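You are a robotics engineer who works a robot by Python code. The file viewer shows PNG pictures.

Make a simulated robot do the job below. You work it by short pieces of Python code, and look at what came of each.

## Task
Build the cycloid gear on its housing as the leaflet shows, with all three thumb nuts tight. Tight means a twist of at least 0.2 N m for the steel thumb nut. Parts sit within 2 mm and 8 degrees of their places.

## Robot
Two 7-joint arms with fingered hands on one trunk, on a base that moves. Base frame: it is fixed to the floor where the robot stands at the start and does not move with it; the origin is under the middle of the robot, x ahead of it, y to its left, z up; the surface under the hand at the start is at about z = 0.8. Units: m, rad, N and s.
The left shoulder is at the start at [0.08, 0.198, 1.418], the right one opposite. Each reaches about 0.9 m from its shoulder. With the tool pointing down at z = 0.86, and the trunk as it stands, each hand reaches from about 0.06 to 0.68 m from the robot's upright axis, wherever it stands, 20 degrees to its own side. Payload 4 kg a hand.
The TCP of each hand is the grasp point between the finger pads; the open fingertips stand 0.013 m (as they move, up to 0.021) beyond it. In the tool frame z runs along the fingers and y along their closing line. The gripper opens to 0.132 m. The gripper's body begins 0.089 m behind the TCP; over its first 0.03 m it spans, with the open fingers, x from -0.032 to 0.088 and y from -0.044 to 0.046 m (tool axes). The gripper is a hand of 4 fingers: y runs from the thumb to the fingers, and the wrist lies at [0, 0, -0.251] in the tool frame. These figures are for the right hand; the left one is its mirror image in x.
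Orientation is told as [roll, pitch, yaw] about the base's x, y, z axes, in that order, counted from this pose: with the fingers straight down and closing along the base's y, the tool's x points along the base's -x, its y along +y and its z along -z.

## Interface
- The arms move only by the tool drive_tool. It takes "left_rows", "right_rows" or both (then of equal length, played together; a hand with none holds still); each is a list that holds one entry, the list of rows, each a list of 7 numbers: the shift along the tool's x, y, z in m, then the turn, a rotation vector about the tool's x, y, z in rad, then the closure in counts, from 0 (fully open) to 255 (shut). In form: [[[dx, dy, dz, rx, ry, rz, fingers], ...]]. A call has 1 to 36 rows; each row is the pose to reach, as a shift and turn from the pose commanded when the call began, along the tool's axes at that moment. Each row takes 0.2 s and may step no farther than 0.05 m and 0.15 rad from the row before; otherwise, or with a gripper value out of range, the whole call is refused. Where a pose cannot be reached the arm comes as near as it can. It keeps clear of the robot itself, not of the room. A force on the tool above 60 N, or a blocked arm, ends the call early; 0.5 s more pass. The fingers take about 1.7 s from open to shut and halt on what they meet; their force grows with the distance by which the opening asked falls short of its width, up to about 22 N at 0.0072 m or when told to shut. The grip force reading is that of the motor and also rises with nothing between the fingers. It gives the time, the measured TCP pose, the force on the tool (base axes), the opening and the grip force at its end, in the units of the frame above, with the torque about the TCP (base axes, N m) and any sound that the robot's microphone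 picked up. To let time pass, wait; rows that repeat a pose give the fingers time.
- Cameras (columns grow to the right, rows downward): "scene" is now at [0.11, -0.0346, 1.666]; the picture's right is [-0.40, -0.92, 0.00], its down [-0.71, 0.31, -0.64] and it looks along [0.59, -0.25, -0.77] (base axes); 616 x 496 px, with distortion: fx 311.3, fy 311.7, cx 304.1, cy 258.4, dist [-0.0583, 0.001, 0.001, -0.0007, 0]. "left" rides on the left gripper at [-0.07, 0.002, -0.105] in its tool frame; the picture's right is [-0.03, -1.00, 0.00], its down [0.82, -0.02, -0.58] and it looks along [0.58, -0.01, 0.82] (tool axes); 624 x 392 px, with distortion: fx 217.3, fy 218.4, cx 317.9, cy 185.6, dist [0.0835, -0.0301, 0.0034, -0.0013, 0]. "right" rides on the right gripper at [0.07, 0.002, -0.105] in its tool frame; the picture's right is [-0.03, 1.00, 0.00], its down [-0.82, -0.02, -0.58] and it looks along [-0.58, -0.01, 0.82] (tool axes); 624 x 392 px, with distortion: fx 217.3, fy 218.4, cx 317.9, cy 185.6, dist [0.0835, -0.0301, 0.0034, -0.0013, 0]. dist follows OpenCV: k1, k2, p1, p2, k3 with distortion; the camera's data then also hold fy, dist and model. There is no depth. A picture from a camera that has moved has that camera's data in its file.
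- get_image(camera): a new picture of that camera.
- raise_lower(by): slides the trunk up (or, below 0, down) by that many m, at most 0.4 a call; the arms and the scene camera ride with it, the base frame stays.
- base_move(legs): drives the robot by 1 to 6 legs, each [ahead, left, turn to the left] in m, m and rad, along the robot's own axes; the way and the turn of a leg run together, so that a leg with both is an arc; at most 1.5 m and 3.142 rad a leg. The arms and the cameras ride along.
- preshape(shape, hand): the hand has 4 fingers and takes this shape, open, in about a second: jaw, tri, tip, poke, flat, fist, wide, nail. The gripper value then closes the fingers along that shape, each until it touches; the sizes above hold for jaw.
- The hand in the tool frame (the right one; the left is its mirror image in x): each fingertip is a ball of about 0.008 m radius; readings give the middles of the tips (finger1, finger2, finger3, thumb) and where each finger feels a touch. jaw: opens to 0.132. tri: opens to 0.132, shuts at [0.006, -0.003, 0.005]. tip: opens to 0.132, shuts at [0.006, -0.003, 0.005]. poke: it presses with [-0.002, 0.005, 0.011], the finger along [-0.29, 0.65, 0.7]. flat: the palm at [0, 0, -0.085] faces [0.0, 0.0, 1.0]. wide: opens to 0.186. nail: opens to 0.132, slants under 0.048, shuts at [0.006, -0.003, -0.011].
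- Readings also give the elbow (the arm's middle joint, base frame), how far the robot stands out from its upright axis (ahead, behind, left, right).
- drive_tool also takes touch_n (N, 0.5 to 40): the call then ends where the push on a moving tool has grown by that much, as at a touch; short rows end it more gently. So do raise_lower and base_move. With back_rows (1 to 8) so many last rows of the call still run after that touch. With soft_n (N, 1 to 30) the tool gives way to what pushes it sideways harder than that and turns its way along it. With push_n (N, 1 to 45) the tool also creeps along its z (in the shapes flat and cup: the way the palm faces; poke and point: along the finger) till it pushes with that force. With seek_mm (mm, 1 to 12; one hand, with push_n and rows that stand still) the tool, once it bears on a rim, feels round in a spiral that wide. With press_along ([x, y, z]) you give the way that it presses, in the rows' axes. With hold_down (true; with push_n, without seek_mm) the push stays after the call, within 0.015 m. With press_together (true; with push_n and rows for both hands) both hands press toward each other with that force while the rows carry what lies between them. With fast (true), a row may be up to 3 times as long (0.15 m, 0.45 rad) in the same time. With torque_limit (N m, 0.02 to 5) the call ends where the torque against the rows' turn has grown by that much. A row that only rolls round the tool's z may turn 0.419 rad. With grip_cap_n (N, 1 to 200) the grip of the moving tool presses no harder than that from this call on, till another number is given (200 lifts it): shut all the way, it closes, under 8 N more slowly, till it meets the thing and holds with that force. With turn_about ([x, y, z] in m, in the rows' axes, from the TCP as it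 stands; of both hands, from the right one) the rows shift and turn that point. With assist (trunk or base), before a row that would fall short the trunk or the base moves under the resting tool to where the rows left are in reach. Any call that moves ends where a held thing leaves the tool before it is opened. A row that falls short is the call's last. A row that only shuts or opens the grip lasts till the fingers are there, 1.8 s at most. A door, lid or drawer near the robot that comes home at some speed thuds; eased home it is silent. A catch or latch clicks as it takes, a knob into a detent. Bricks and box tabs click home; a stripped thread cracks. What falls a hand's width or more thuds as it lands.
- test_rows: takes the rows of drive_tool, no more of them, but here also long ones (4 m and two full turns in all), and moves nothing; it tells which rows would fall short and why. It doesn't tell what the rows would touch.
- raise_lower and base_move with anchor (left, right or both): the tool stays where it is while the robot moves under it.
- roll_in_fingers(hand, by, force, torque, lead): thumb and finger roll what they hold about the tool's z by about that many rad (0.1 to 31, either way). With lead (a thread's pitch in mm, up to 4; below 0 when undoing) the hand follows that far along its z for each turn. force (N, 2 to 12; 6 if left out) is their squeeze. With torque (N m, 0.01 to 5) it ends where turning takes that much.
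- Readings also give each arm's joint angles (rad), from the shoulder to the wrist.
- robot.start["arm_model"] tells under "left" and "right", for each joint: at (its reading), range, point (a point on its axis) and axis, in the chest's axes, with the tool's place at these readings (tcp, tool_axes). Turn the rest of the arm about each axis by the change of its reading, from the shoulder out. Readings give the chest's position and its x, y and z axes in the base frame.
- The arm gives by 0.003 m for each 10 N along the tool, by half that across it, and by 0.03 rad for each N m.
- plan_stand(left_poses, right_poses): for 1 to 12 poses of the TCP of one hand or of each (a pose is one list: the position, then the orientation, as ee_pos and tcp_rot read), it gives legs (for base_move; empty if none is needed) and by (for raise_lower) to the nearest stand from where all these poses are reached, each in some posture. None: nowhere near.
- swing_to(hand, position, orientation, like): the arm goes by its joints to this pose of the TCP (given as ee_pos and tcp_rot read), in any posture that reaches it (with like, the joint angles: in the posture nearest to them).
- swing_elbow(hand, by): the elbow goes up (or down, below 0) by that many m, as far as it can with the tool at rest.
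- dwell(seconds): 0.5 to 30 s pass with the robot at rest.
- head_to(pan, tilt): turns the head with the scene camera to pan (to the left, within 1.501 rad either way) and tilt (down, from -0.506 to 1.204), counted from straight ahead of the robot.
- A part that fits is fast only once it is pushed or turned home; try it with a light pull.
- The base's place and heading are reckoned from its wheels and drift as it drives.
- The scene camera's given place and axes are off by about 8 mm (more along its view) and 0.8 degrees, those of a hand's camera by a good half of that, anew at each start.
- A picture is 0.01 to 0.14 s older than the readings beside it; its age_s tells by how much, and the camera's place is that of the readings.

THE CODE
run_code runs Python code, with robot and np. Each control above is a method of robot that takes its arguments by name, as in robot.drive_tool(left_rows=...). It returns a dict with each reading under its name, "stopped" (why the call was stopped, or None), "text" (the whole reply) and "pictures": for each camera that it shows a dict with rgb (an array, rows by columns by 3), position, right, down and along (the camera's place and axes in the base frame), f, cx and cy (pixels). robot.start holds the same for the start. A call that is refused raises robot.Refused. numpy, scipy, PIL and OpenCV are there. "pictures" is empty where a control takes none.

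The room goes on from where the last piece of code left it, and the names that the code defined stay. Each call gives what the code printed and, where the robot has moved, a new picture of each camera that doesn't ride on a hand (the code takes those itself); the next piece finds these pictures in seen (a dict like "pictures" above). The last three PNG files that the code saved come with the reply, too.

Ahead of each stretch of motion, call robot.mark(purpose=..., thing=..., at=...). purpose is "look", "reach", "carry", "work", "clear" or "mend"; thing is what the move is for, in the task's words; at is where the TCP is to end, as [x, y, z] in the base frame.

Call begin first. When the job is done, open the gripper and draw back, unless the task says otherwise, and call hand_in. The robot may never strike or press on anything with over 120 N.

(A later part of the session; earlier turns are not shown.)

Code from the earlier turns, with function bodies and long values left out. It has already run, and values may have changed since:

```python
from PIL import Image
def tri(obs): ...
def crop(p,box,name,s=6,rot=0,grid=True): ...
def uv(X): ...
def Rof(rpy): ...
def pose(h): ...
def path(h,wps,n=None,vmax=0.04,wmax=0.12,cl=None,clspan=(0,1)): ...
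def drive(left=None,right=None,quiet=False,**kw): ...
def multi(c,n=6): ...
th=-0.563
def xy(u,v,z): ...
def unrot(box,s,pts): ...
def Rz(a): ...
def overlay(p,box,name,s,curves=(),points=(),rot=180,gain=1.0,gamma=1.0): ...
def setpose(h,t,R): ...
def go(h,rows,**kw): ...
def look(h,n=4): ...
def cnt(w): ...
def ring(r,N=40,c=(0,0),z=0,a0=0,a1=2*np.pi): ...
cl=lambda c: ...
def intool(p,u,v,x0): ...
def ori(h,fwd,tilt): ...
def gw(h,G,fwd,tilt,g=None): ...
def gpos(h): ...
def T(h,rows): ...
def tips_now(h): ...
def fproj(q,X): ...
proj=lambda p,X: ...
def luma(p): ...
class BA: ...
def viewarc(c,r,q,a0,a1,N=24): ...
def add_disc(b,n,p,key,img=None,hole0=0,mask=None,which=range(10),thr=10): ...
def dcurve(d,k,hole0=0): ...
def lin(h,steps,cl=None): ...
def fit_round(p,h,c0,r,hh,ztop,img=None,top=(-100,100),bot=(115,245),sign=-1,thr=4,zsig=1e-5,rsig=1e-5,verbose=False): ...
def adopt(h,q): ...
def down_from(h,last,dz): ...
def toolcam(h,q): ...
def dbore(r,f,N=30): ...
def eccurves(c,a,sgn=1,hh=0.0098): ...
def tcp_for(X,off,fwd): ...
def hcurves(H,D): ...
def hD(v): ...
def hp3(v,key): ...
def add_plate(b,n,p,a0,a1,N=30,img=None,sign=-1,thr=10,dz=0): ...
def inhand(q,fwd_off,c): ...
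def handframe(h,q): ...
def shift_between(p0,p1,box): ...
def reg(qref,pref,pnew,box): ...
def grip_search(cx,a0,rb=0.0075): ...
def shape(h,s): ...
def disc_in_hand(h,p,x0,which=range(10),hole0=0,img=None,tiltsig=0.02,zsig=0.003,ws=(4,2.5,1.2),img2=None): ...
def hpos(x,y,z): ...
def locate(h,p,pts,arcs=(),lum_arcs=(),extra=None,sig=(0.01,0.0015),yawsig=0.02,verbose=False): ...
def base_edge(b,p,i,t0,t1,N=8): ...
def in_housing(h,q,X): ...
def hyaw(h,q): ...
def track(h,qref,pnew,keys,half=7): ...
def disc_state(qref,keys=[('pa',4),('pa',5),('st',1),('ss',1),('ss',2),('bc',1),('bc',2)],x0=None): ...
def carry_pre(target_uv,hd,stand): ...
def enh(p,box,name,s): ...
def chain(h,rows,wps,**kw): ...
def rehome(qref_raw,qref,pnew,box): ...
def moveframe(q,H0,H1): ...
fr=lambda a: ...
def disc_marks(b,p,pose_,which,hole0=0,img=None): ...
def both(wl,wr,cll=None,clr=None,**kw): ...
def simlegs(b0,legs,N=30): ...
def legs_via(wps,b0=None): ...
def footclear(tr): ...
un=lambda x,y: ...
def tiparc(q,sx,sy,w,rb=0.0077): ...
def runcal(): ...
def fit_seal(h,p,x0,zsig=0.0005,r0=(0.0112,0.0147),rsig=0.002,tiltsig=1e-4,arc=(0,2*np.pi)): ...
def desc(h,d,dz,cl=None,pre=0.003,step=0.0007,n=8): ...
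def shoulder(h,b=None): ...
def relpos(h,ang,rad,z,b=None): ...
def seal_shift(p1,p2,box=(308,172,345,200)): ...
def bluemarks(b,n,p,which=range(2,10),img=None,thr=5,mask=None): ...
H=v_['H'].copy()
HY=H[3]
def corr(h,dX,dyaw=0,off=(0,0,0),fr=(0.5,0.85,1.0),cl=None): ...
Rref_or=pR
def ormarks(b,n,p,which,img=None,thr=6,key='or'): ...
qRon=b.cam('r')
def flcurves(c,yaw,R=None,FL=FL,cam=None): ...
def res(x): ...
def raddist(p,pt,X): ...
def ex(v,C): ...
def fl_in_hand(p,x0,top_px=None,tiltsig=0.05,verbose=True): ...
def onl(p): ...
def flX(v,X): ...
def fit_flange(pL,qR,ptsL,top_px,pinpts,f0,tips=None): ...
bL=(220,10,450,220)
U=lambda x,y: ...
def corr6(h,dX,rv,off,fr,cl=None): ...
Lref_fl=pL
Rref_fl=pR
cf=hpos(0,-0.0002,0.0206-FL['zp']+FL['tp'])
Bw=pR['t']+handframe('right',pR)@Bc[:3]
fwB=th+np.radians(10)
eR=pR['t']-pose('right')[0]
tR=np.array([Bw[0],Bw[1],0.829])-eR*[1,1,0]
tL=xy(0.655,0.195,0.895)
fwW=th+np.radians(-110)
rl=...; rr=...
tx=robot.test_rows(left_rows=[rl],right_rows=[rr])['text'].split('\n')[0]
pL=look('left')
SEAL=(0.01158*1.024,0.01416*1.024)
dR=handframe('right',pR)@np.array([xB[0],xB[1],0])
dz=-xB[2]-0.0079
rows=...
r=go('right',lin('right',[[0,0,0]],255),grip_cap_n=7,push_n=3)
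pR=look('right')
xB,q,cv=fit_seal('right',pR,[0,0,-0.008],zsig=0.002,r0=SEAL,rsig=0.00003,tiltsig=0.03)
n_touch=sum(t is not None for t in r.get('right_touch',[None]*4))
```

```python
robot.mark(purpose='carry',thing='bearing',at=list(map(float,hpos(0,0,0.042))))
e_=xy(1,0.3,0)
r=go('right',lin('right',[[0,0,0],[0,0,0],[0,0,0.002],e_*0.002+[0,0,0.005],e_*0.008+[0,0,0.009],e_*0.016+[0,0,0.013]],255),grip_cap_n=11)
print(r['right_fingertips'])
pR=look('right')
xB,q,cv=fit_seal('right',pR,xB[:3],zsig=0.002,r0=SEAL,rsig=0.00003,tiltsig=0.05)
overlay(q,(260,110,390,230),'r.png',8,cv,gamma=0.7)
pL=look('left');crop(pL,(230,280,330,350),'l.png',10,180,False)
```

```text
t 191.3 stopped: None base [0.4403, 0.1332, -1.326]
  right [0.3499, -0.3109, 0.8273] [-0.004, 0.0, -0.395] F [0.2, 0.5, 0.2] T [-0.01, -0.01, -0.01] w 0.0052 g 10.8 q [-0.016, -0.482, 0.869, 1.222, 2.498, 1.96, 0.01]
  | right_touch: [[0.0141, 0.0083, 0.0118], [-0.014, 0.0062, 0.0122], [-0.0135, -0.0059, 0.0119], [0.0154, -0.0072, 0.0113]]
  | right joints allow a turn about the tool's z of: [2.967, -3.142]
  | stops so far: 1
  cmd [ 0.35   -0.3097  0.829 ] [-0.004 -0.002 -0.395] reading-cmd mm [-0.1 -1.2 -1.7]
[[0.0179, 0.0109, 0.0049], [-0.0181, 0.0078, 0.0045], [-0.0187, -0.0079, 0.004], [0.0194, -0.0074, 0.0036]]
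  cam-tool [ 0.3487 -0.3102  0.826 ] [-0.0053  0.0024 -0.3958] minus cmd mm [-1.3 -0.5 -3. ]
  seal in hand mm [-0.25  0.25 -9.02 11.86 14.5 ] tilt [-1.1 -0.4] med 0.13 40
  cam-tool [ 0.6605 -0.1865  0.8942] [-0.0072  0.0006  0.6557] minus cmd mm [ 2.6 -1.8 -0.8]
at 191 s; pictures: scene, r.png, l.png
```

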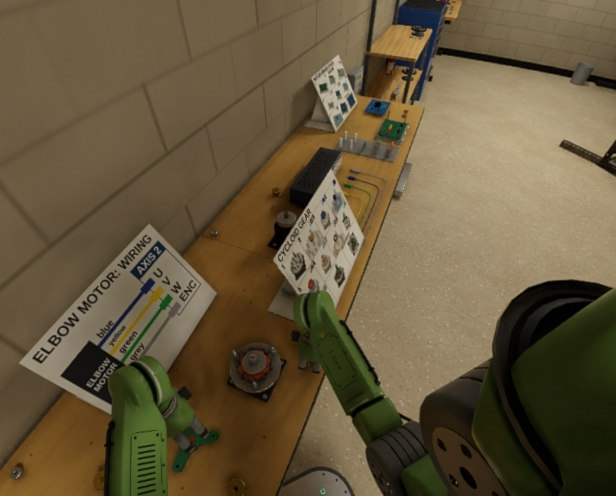

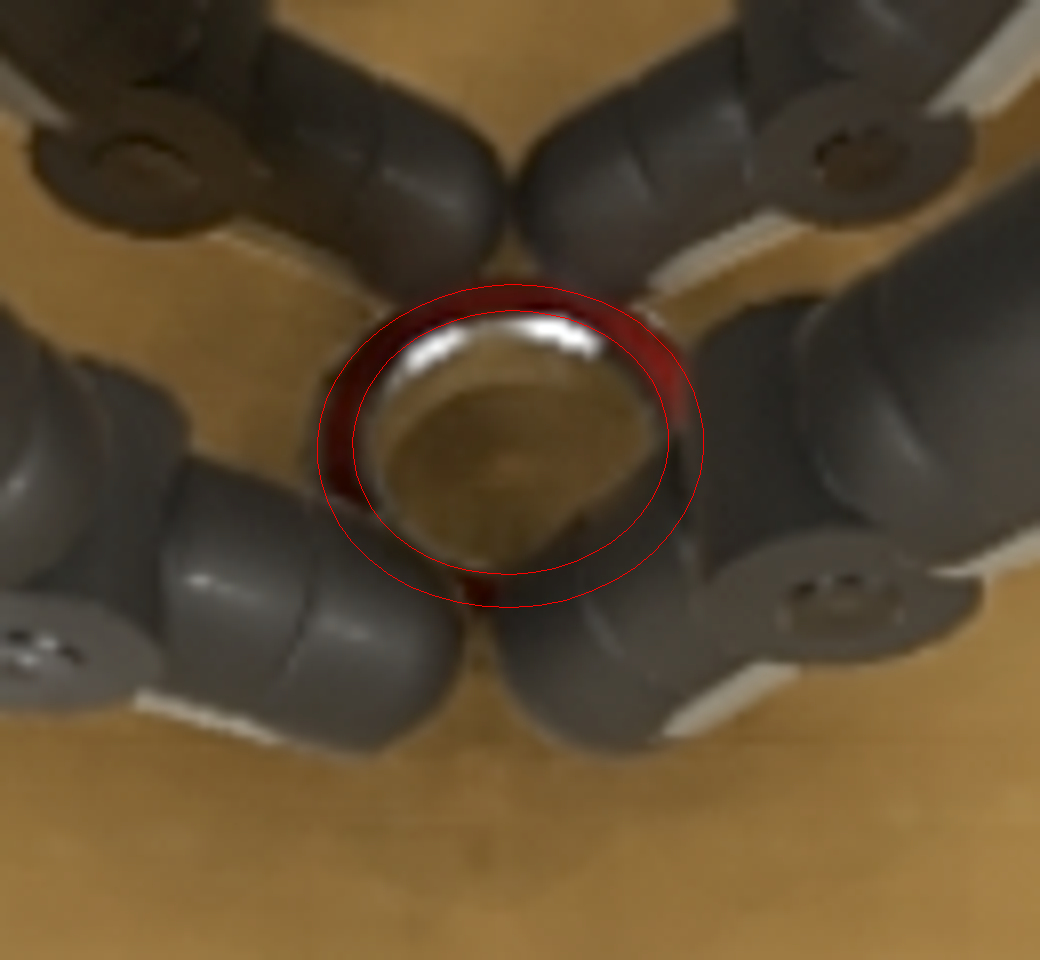

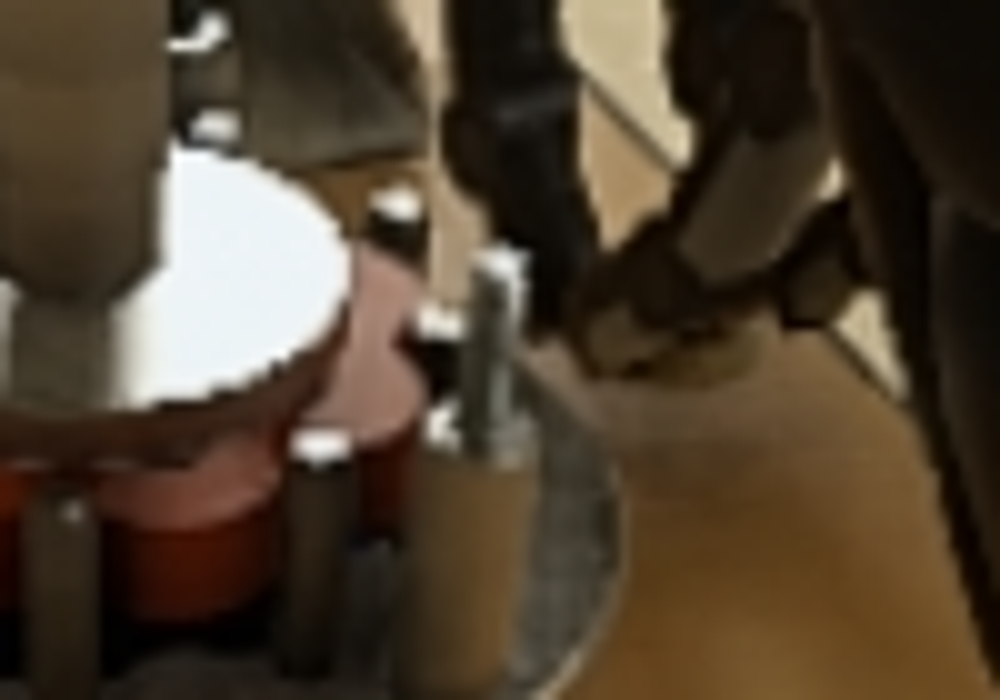

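```python
qLf=locate('left',Lref_fl,unrot(bL,5,{('st',0):(442,187),('ss',0):(460,238),('ss',2):(980,526),('st',2):(1000,487),('ss',1):(353,908),('st',1):(314,903),('bc',3):(1049,769),('pa',5):(585,855),('pa',6):(789,770),('pa',7):(877,574)}))
qRf=reg(qRon,Rref_or,Rref_fl,(275,232,385,262))
ST_,e_=tri([(qLf,*unrot(bL,5,{0:(587,432)})[0]),(qRf,*unrot((275,250,390,370),8,{0:(459,210)})[0])])
sh_top=Rz(H[3]).T@(ST_-H[:3]);print('shaft top in housing',sh_top*1000,e_)
offB=xB[:3]-[0,0,0.007]
eR=np.array([0.001,0.0,-0.002])*0
tR=tcp_for(hpos(sh_top[0],sh_top[1],sh_top[2]+0.005),offB,fwB)
rows=path('right',[(xy(0.475,-0.062,0.90),ori('right',fwB,0)),(xy(0.53,-0.032,0.942),ori('right',fwB,0)),(tR+[0,0,0.012],ori('right',fwB,0))],vmax=0.022)
rows+=down_from('right',rows[-1],[0.007,0.012])
print(len(rows),T('right',rows),uv(tR))
r=go('right',rows)
pR=look('right');pL=look('left',8)
xB,q,cv=fit_seal('right',pR,xB[:3],zsig=0.001,r0=SEAL,rsig=0.00003,tiltsig=0.05)
bR=(215,20,445,240)
overlay(pR,bR,'r.png',5,[cl(ring(0.0099,40,z=0))+ST_],[hp3({'H':H},k) for k in [('st',0),('st',1),('st',2),('ss',0),('ss',1),('ss',2),('bc',2),('bc',3)]+[('pa',i) for i in range(9)]],gamma=0.7)
overlay(pL,(260,270,390,392),'l.png',8,gamma=0.7)
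```

```text
located: d mm [   2.9    6.     4.2   -8.8   -0.1 -144.2] sd [0.16 0.15 0.42 1.48 1.45 2.21] pt res [ -2.2  -5.4  -2.2  -8.6  -9.   34.6  -6.7  20.3 -60.2  -0.3 -39.8   0.7  -7.3  24.5  51.6  47.   51.9 -23.    6.1 -66.6]
  shift [-0.0394  0.0078] 0.999
shaft top in housing [-5.2663  5.7739 53.2537] [array([-0.4,  2.5]), array([ 1.5, -0.9])]
13 every row is in reach [0.594  0.0092 0.9244]
t 194.2 stopped: None base [0.4403, 0.1332, -1.326]
  right [0.5075, -0.3104, 0.9225] [0.004, 0.001, -0.384] F [-0.2, -0.5, 1.2] T [0.0, 0.0, 0.01] w 0.0052 g 10.9 q [-0.408, -0.269, 0.984, 1.122, 2.281, 2.33, 0.173]
  | right_touch: [[0.0145, 0.0088, 0.0119], [-0.0141, 0.0029, 0.0116], [-0.0141, -0.0053, 0.0113], [0.0158, -0.0066, 0.0122]]
  | right joints allow a turn about the tool's z of: [2.967, -3.316]
  | stops so far: 1
  cmd [ 0.5073 -0.3092  0.9244] [ 0.      0.     -0.3885] reading-cmd mm [ 0.2 -1.2 -1.9]
  cam-tool [ 0.5064 -0.3101  0.9204] [ 0.0048  0.004  -0.385 ] minus cmd mm [-0.8 -0.9 -4. ]
  cam-tool [ 0.6606 -0.1861  0.8943] [-0.0075  0.0009  0.6558] minus cmd mm [ 2.7 -1.4 -0.7]
  seal in hand mm [ 0.18 -0.31 -9.13 11.86 14.5 ] tilt [-0.1 -0.3] med 0.14 33
at 194 s; pictures: scene, r.png, l.png
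```

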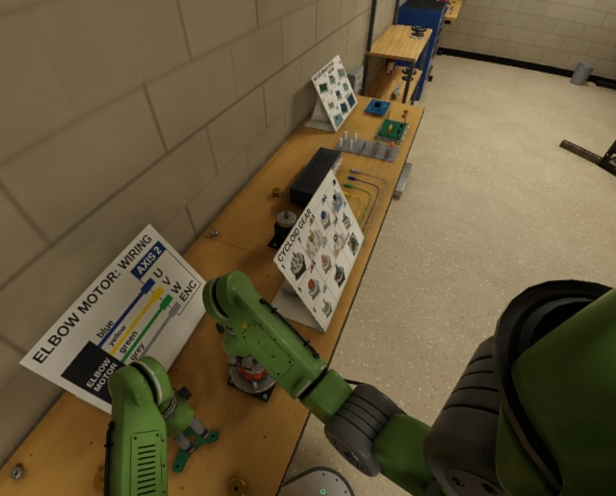

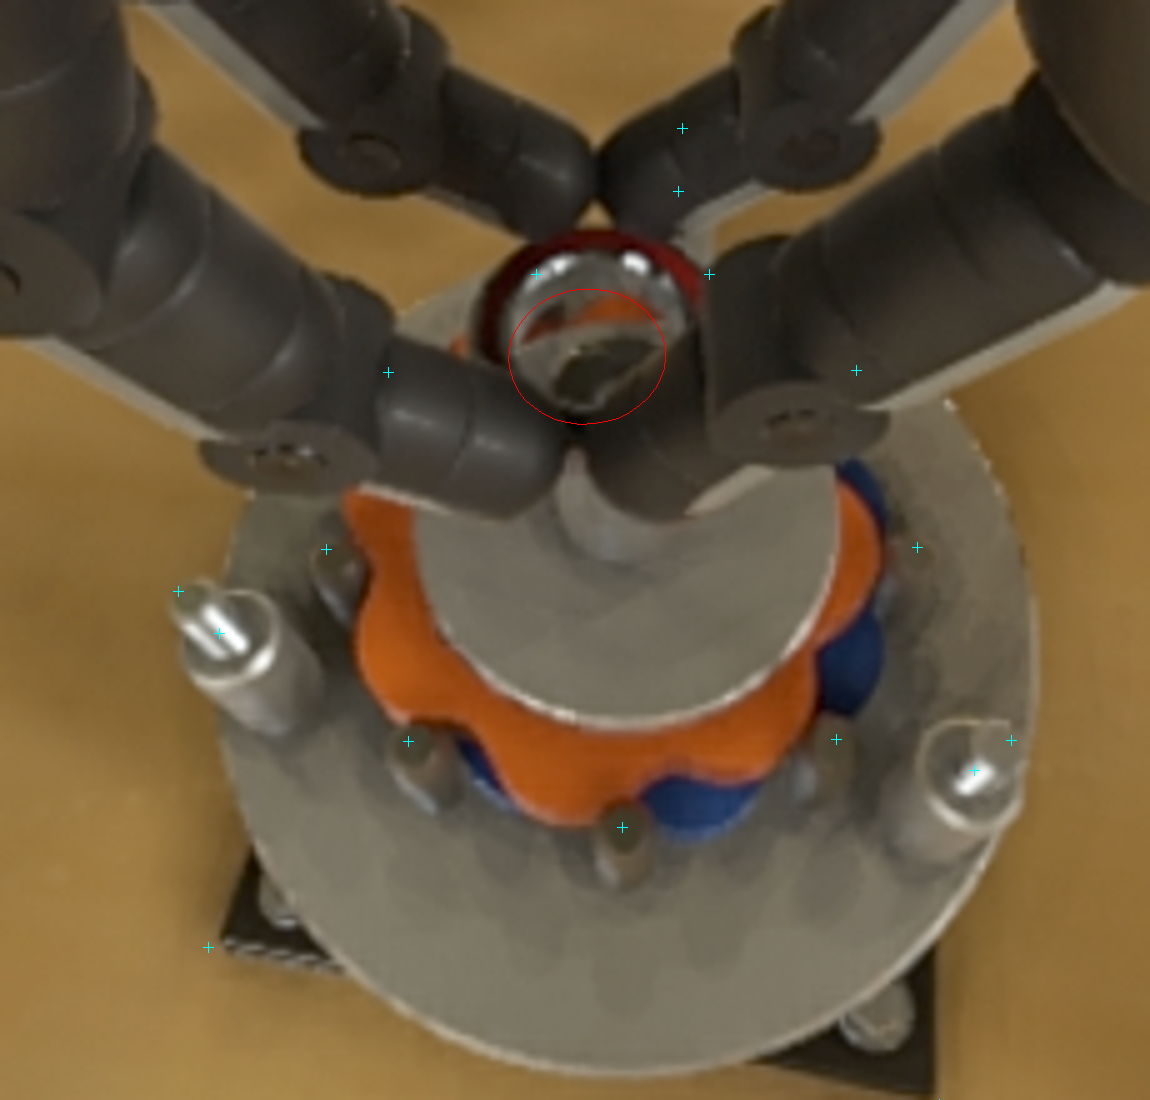

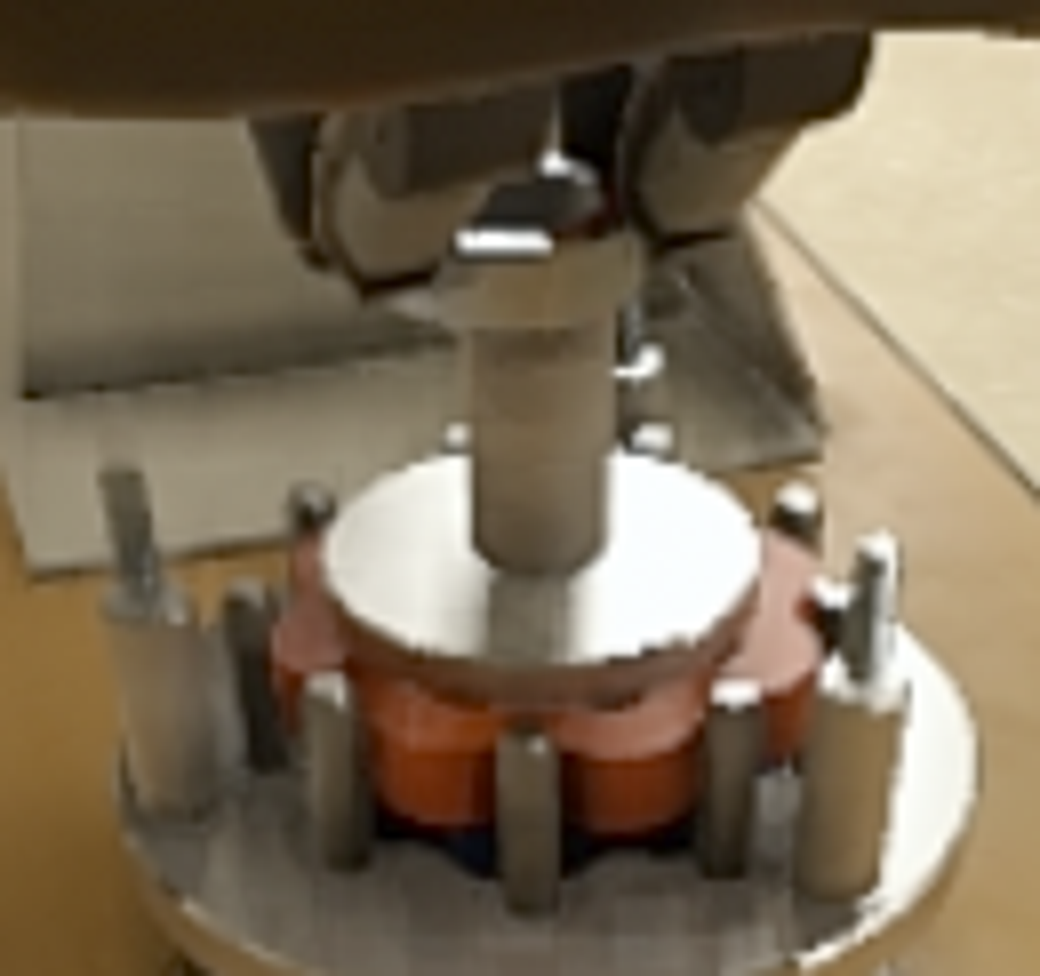

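```python
qLf=locate('left',Lref_fl,unrot(bL,5,{('st',0):(442,187),('ss',0):(460,238),('ss',2):(980,526),('st',2):(1000,487),('ss',1):(353,908),('st',1):(314,903),('bc',3):(1049,769),('pa',6):(585,855),('pa',7):(789,770),('pa',8):(877,574)}))
ST_,e_=tri([(qLf,*unrot(bL,5,{0:(587,432)})[0]),(qRf,*unrot((275,250,390,370),8,{0:(459,210)})[0])])
sh_top=Rz(H[3]).T@(ST_-H[:3]);print('shaft top in housing',sh_top*1000,e_)
qR=locate('right',pR,unrot(bR,5,{('st',1):(195,601),('ss',1):(230,636),('ss',2):(970,772),('pa',5):(338,556),('pa',6):(415,745),('pa',7):(624,828),('pa',8):(834,738),('bc',2):(222,945)}))
d=in_housing('right',qR,xB[:3]-[0,0,0.007]);print('bearing bottom centre in housing',d*1000)
overlay(qR,bR,'r.png',5,[cl(ring(0.0099,40,z=0))+ST_]+flcurves(cf,HY)[:2],[hp3({'H':H},k) for k in [('st',0),('st',1),('st',2),('ss',0),('ss',1),('ss',2),('bc',2),('bc',3)]+[('pa',i) for i in range(9)]],gamma=0.7)
```

```text
located: d mm [-0.2  0.1 -0.7  0.2  0.1  4. ] sd [0.15 0.15 0.38 1.47 1.44 2.12] pt res [-0.7 -0.1 -0.1 -0.1  1.6  0.7 -0.6 -0.   0.8 -1.1 -1.  -0.3 -0.6 -0.3  0.8  1.6 -0.5  0.5 -1.1 -1.3]
shaft top in housing [ 0.1637  0.596  56.5407] [array([-0. ,  0.1]), array([ 0., -0.])]
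  located: d mm [-0.4  0.5  3.7  0.4 -0.  -1.1] sd [0.15 0.14 0.41 1.46 1.47 2.46] pt res [ 0.6  0.9 -0.9 -0.9  0.3  0.4  1.2  0.1 -0.7  0.9 -0.7  0.3  0.  -1.3  0.9 -0.1]
bearing bottom centre in housing [-3.7615  4.4044 57.8818]
at 194 s; pictures: r.png
```

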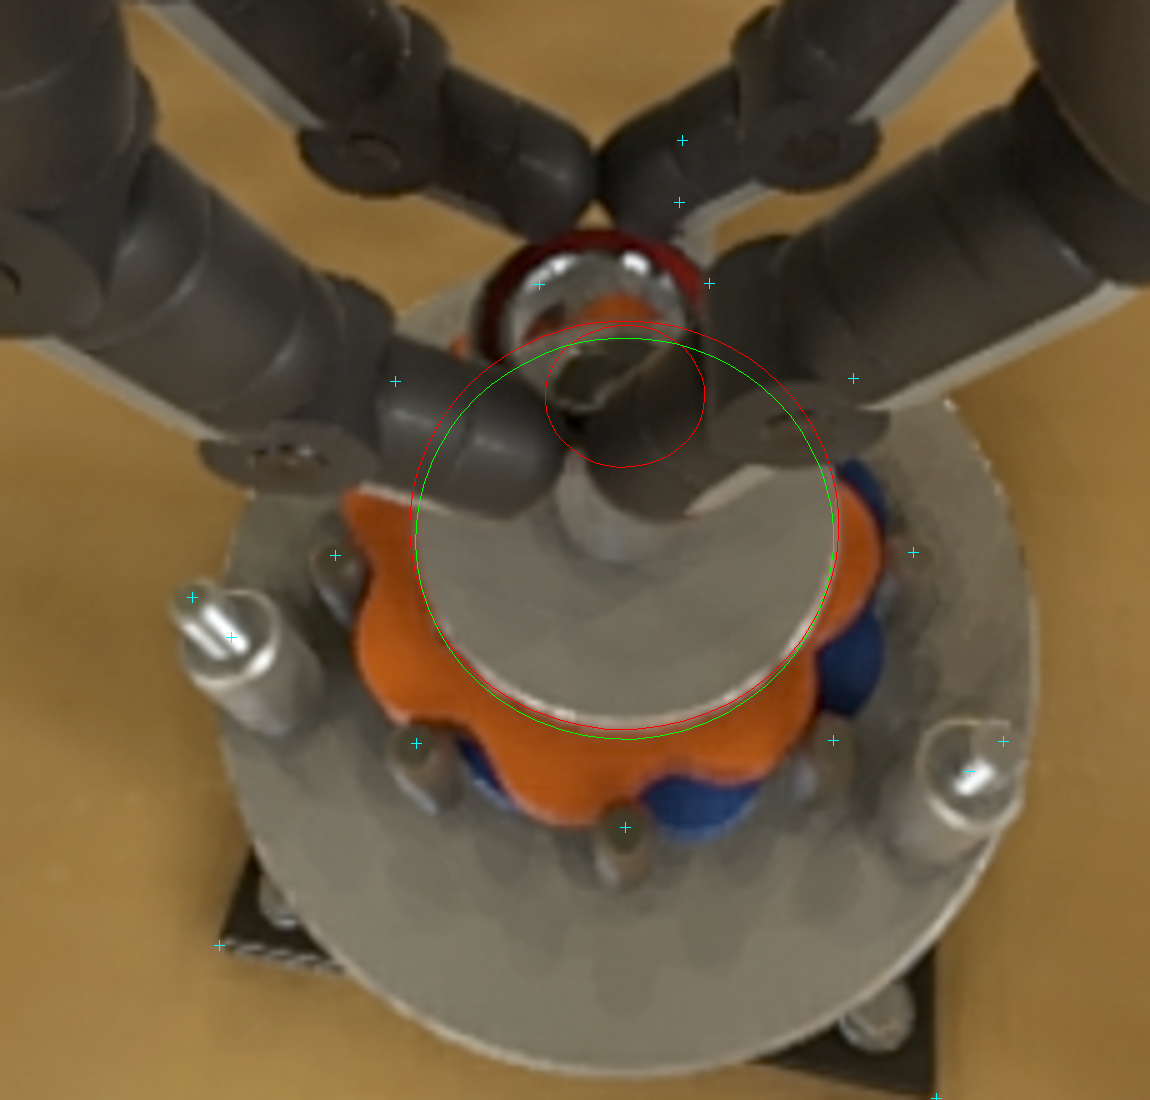

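```python
r=go('right',corr('right',np.r_[sh_top[:2]-d[:2],0.0007],0,xB[:3],[(0.35,1),(0.8,1),(1,1)]))
qR0=qR;pR=look('right');pL=look('left',8)
kk=[('st',1),('ss',1),('ss',2),('pa',5),('pa',6),('pa',7),('pa',8),('bc',2)]
pt=track('right',qR0,pR,kk);print(list(pt))
qR=locate('right',pR,pt)
xB,q,cv=fit_seal('right',pR,xB[:3],zsig=0.001,r0=SEAL,rsig=0.00003,tiltsig=0.05)
d=in_housing('right',qR,xB[:3]-[0,0,0.007]);print('bearing bottom centre in housing',d*1000)
cB=hpos(*d)
overlay(qR,(285,125,370,205),'r.png',12,[cl(ring(0.0099,40,z=0))+ST_,cl(ring(0.0032,40,z=0))+ST_,(cl(ring(0.0101,40,z=0))+cB,(0,255,0)),(cl(ring(0.0101,40,z=0.007))+cB,(0,255,255))],gamma=0.7)
overlay(pL,(295,320,355,385),'l.png',14,gamma=0.7)
```

```text
t 195.3 stopped: None base [0.4403, 0.1332, -1.326]
  right [0.5013, -0.3116, 0.9222] [0.004, 0.001, -0.384] F [0.1, 0.6, -0.2] T [-0.01, 0.0, 0.0] w 0.0052 g 10.7 q [-0.394, -0.281, 0.99, 1.131, 2.283, 2.33, 0.159]
  | right_touch: [[0.0142, 0.0091, 0.0122], [-0.014, 0.0042, 0.0107], [-0.0137, -0.0064, 0.0111], [0.0148, -0.0063, 0.0124]]
  | right joints allow a turn about the tool's z of: [3.142, -3.316]
  | stops so far: 1
  cmd [ 0.5019 -0.3104  0.9251] [ 0.      0.     -0.3885] reading-cmd mm [-0.6 -1.2 -2.9]
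  cam-tool [ 0.5013 -0.311   0.9218] [ 0.0045  0.0031 -0.3865] minus cmd mm [-0.7 -0.6 -3.3]
  cam-tool [ 0.6608 -0.1862  0.8942] [-0.0072  0.001   0.6558] minus cmd mm [ 2.8 -1.5 -0.8]
[('st', 1), ('ss', 1), ('ss', 2), ('pa', 5), ('pa', 6), ('pa', 7), ('pa', 8), ('bc', 2)]
  located: d mm [-0.6 -0.1  1.1  0.   0.  -0.4] sd [0.16 0.13 0.41 1.46 1.48 2.53] pt res [ 0.3  0.  -0.3 -0.8 -0.7 -1.2  0.2  0.2 -0.3 -0.1  0.2  1.1  0.7  0.7  0.3 -0. ]
  seal in hand mm [ 0.11 -0.17 -9.23 11.86 14.5 ] tilt [-0.5  0.2] med 0.21 34
bearing bottom centre in housing [ 0.2801  0.9115 56.573 ]
at 195 s; pictures: scene, r.png, l.png
```

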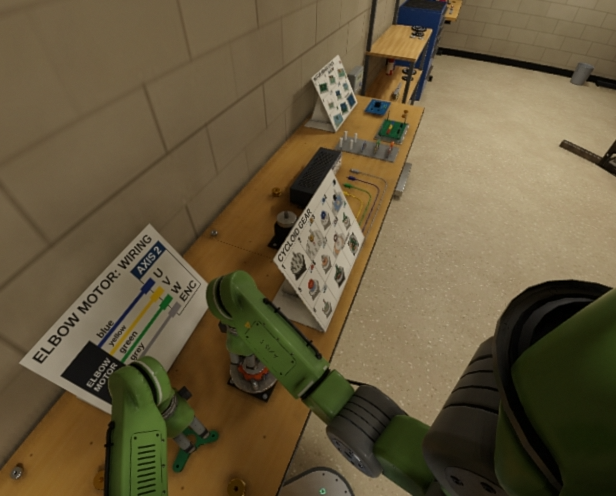

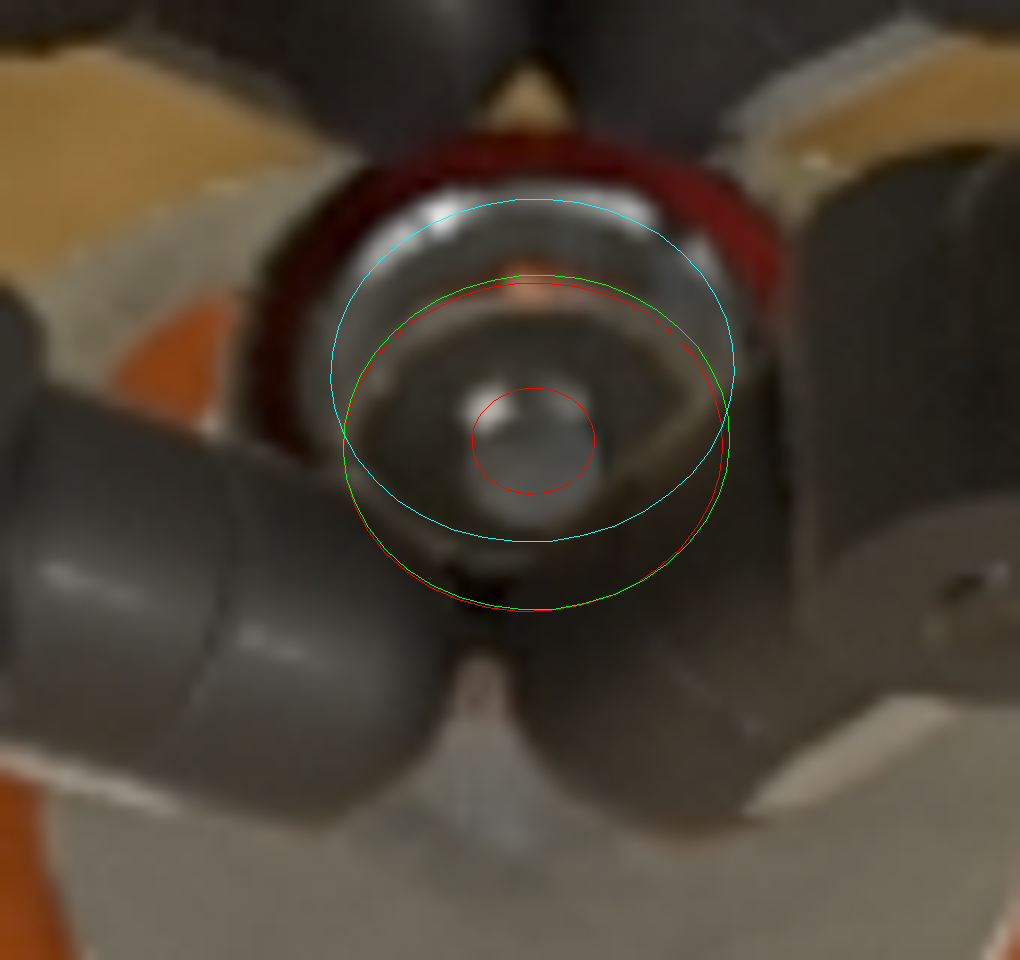

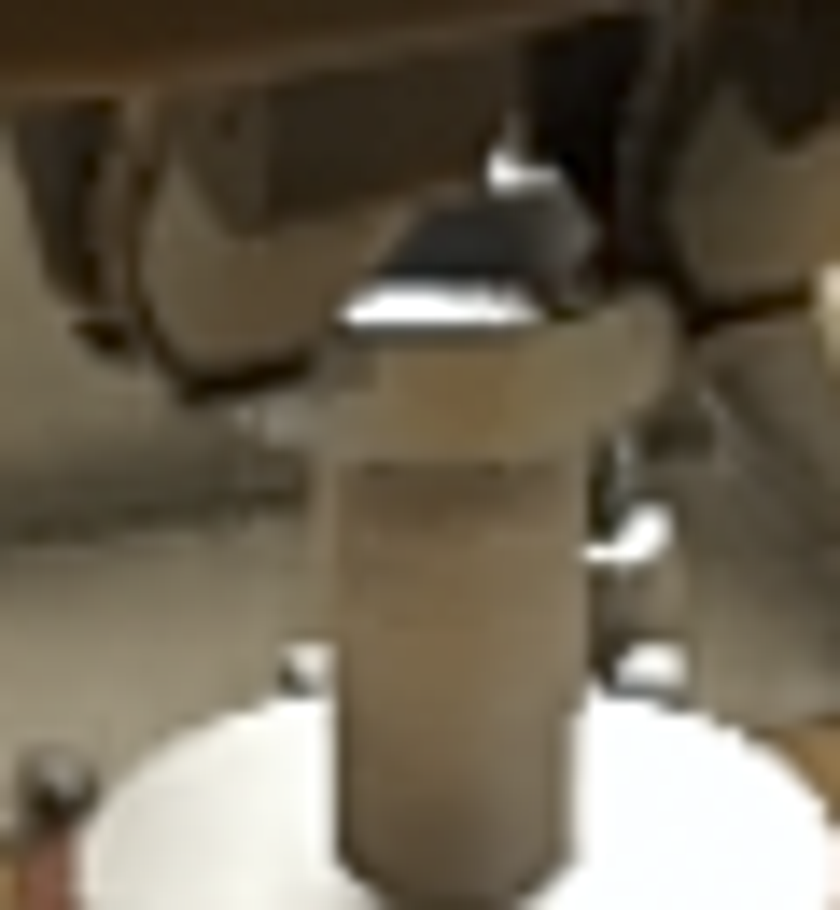

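```python
dd=Rz(H[3])@np.array([-0.0001,-0.0003,0])
zs=[0.001,0.002,0.003,0.004,0.0055,0.0075,0.010,0.013,0.017,0.021,0.025,0.028,0.030,0.031,0.032,0.033,0.034]
r=go('right',lin('right',[dd-[0,0,z] for z in zs],255),touch_n=2.5)
pR=look('right');pL=look('left',8)
overlay(pR,bR,'r.png',5,gamma=0.7)
overlay(pL,(270,290,380,385),'l.png',10,gamma=0.7)
```

```text
t 196.8 stopped: stopped in row 5 (right hand): the force on the tool changed by as much as was asked; the commanded pose now lies on the row's line, as far along as the tool got base [0.4403, 0.1332, -1.326]
  right [0.5013, -0.3105, 0.9211] [0.004, 0.001, -0.384] F [3.1, 1.8, 8.7] T [0.19, -0.57, -0.03] w 0.0042 g 11.5 q [-0.394, -0.283, 0.984, 1.134, 2.286, 2.327, 0.162]
  | right joints allow a turn about the tool's z of: [3.142, -3.316]
  | stops so far: 1
  | stopped in row 5 (right hand): the force on the tool changed by as much as was asked; the commanded pose now lies on the row's line, as far along as the tool got
  cam-tool [ 0.5016 -0.3096  0.9198] [ 0.0041  0.0031 -0.3848] minus cmd mm [ 0.3  0.9 -1.3]
  cam-tool [ 0.6605 -0.1858  0.8938] [-0.0087  0.0002  0.6576] minus cmd mm [ 2.5 -1.1 -1.2]
at 197 s; pictures: scene, r.png, l.png
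```

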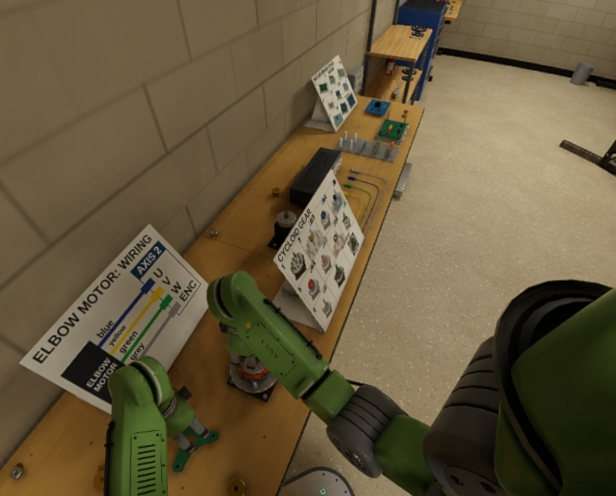

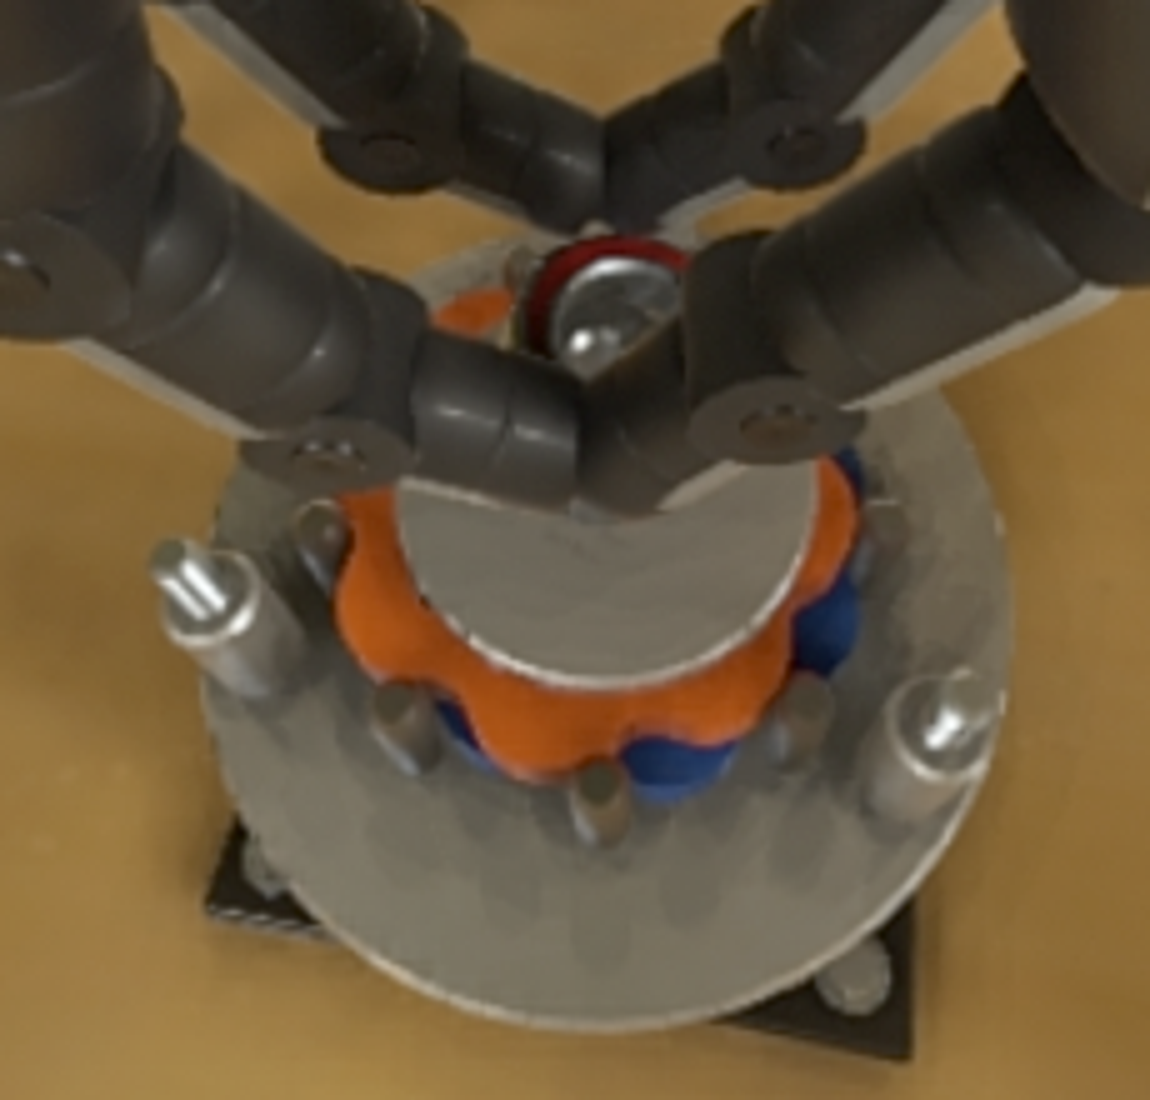

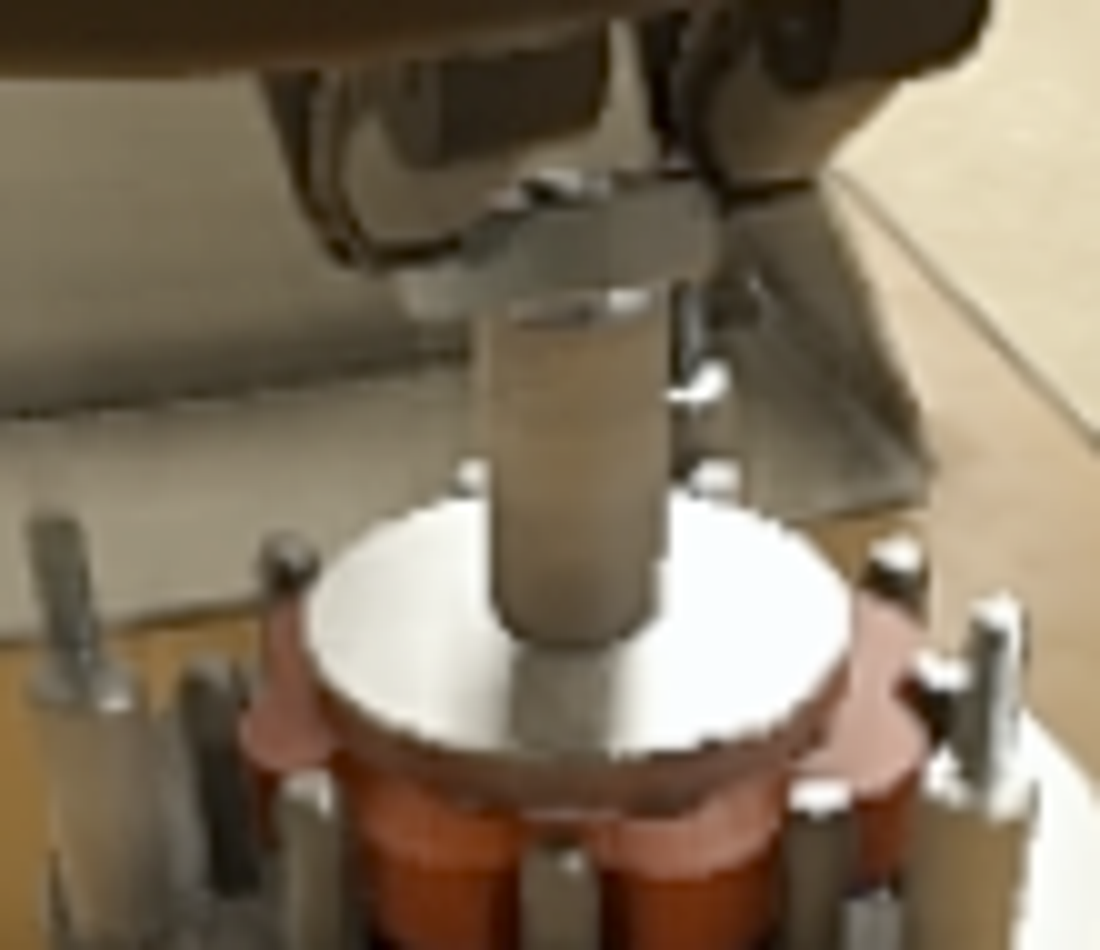

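```python
g=robot.get_image(camera='right');print(g['text']);print(r['text'])
overlay(pR,(285,125,370,205),'r.png',12,gamma=0.6)
overlay(pL,(295,330,360,385),'l.png',16,gamma=0.6)
pS=multi('scene',4);crop(pS,(190,260,330,410),'s.png',7,0,False)
```

```text
taken
time: 196.8
left_ee_pos: [0.6604, -0.1864, 0.8935]
left_tcp_rot: [-0.006, 0.001, 0.66]
left_force: [-0.7, 0.7, 0.3]
left_ft_torque: [0.02, 0.01, -0.03]
left_width: 0.0649
left_grip_force: 0.1
left_shape: jaw
left_fingertips: [[-0.0184, 0.0409, 0.0051], [0.0183, 0.0402, 0.0046], [0.018, -0.0396, 0.0051], [-0.0181, -0.0401, 0.0045]]
left_joint angles: [-0.215, -0.717, 1.045, 1.443, 2.358, 2.203, -0.147]
left_elbow: [0.6518, 0.1231, 1.1193]
right_ee_pos: [0.5013, -0.3105, 0.9211]
right_tcp_rot: [0.004, 0.001, -0.384]
right_force: [3.1, 1.8, 8.7]
right_ft_torque: [0.19, -0.57, -0.03]
right_width: 0.0042
right_grip_force: 11.5
right_shape: jaw
right_fingertips: [[0.018, 0.0062, 0.0033], [-0.0177, 0.0048, 0.0026], [-0.0173, -0.0053, 0.003], [0.0202, -0.0036, 0.003]]
right_joint angles: [-0.394, -0.283, 0.984, 1.134, 2.286, 2.327, 0.162]
right_elbow: [0.3218, -0.0638, 1.1272]
right joints allow a turn about the tool's z of: [3.142, -3.316]
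trunk travel left (down, up): [-0.803, 0.037]
robot x, y, heading: [0.4403, 0.1332, -1.326]
stands out: [0.501, 0.275, 0.285, 0.289]
chest position: [0.4416, 0.1289, 1.3943]
chest axes: [[0.2377, -0.9713, -0.0011], [0.9713, 0.2377, -0.0002], [0.0005, -0.001, 1.0]]
head pan, tilt: [-0.408, 0.876]
stops so far: 1
stopped in row 5 (right hand): the force on the tool changed by as much as was asked; the commanded pose now lies on the row's line, as far along as the tool got
at 197 s; pictures: r.png, l.png, s.png
```

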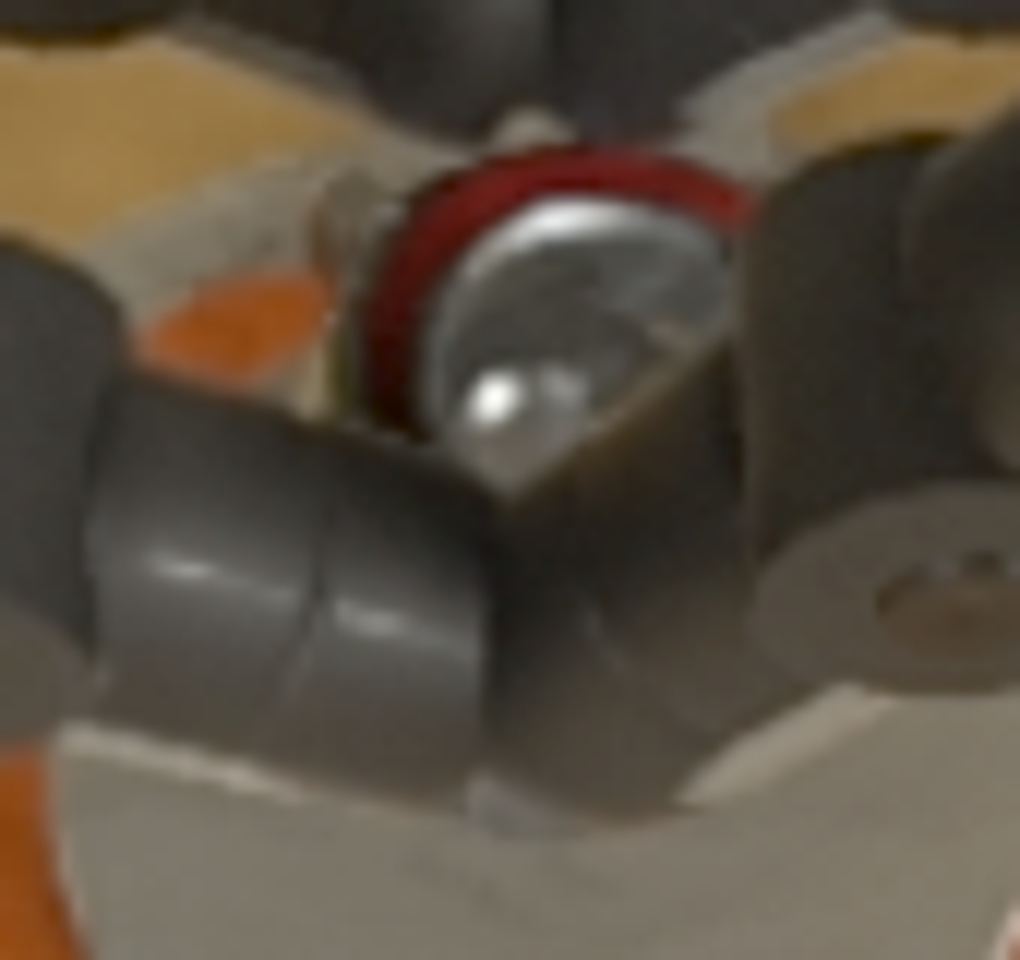

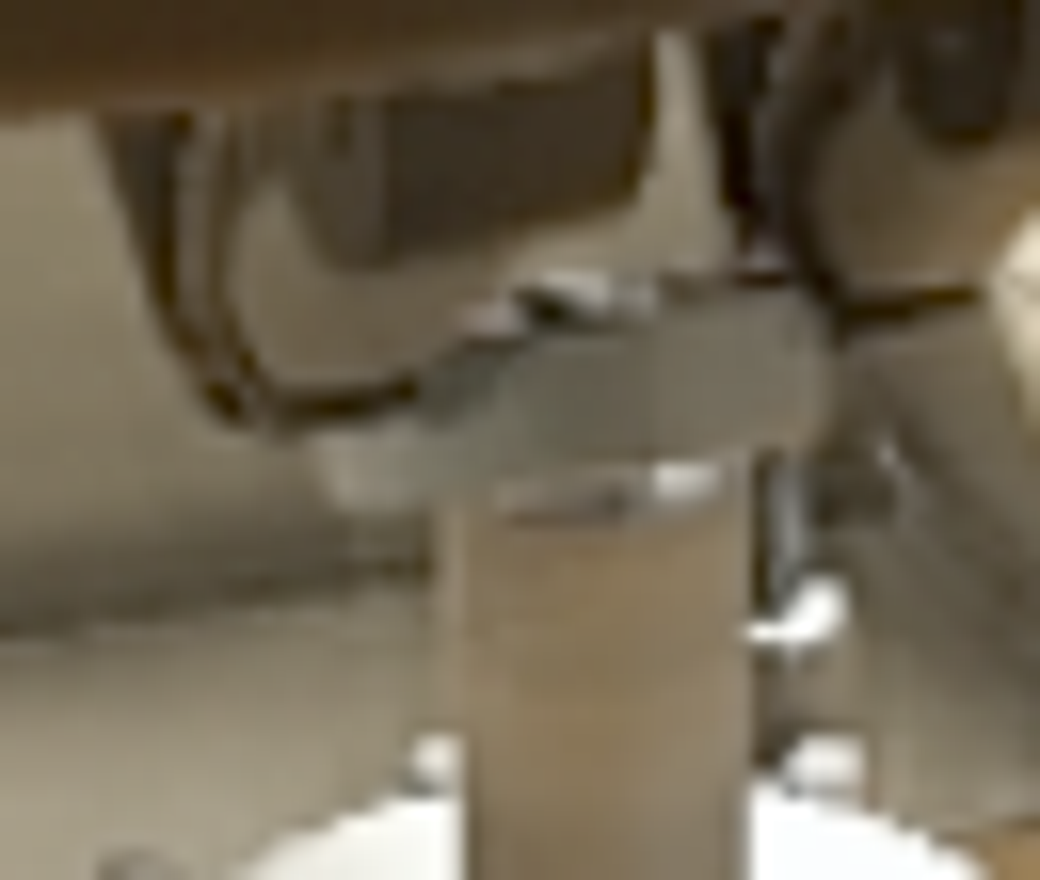

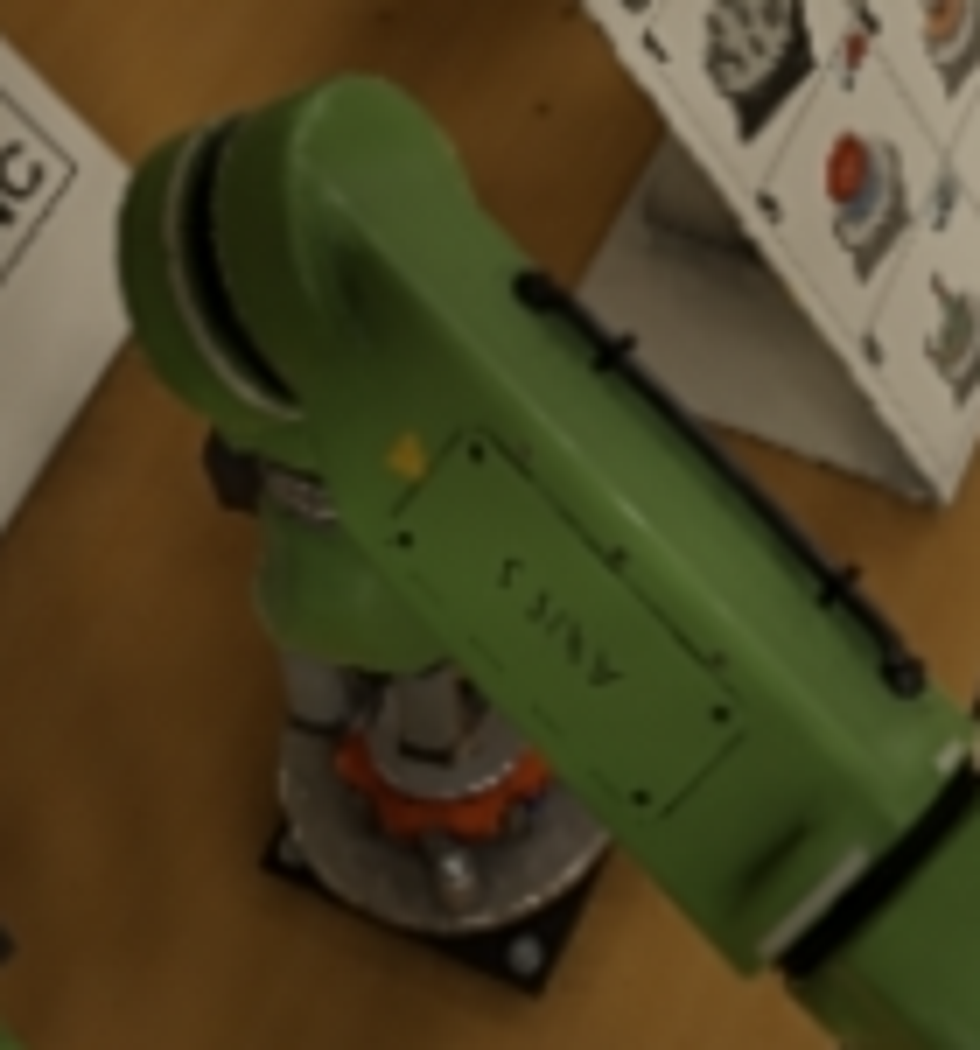

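```python
robot.mark(purpose='mend',thing='bearing',at=list(map(float,hpos(0,0,0.072))))
r=go('right',lin('right',[[0,0,0.0007]],cnt(0.020)))
print(r['right_fingertips'])
pR=look('right');pL=look('left',8)
overlay(pR,(270,100,385,215),'r.png',9,gamma=0.6)
overlay(pL,(270,290,380,385),'l.png',10,gamma=0.7)
```

```text
t 197.8 stopped: None base [0.4403, 0.1332, -1.326]
  right [0.5015, -0.311, 0.9212] [0.004, 0.001, -0.384] F [0.1, 0.7, 0.0] T [0.0, -0.02, -0.02] w 0.0201 g 0.1 q [-0.394, -0.283, 0.984, 1.133, 2.285, 2.327, 0.162]
  | right joints allow a turn about the tool's z of: [3.142, -3.316]
  | stops so far: 1
  cmd [ 0.5013 -0.3105  0.9218] [ 0.004  0.001 -0.384] reading-cmd mm [ 0.2 -0.5 -0.6]
[[0.0179, 0.0176, 0.0048], [-0.0175, 0.0177, 0.0046], [-0.0173, -0.0182, 0.0048], [0.0189, -0.0188, 0.0042]]
  cam-tool [ 0.5012 -0.311   0.9187] [ 0.0023  0.0031 -0.3857] minus cmd mm [-0.1 -0.5 -3.1]
  cam-tool [ 0.6599 -0.1872  0.8933] [-0.0073  0.0004  0.6574] minus cmd mm [ 2.  -2.5 -1.7]
at 198 s; pictures: scene, r.png, l.png
```

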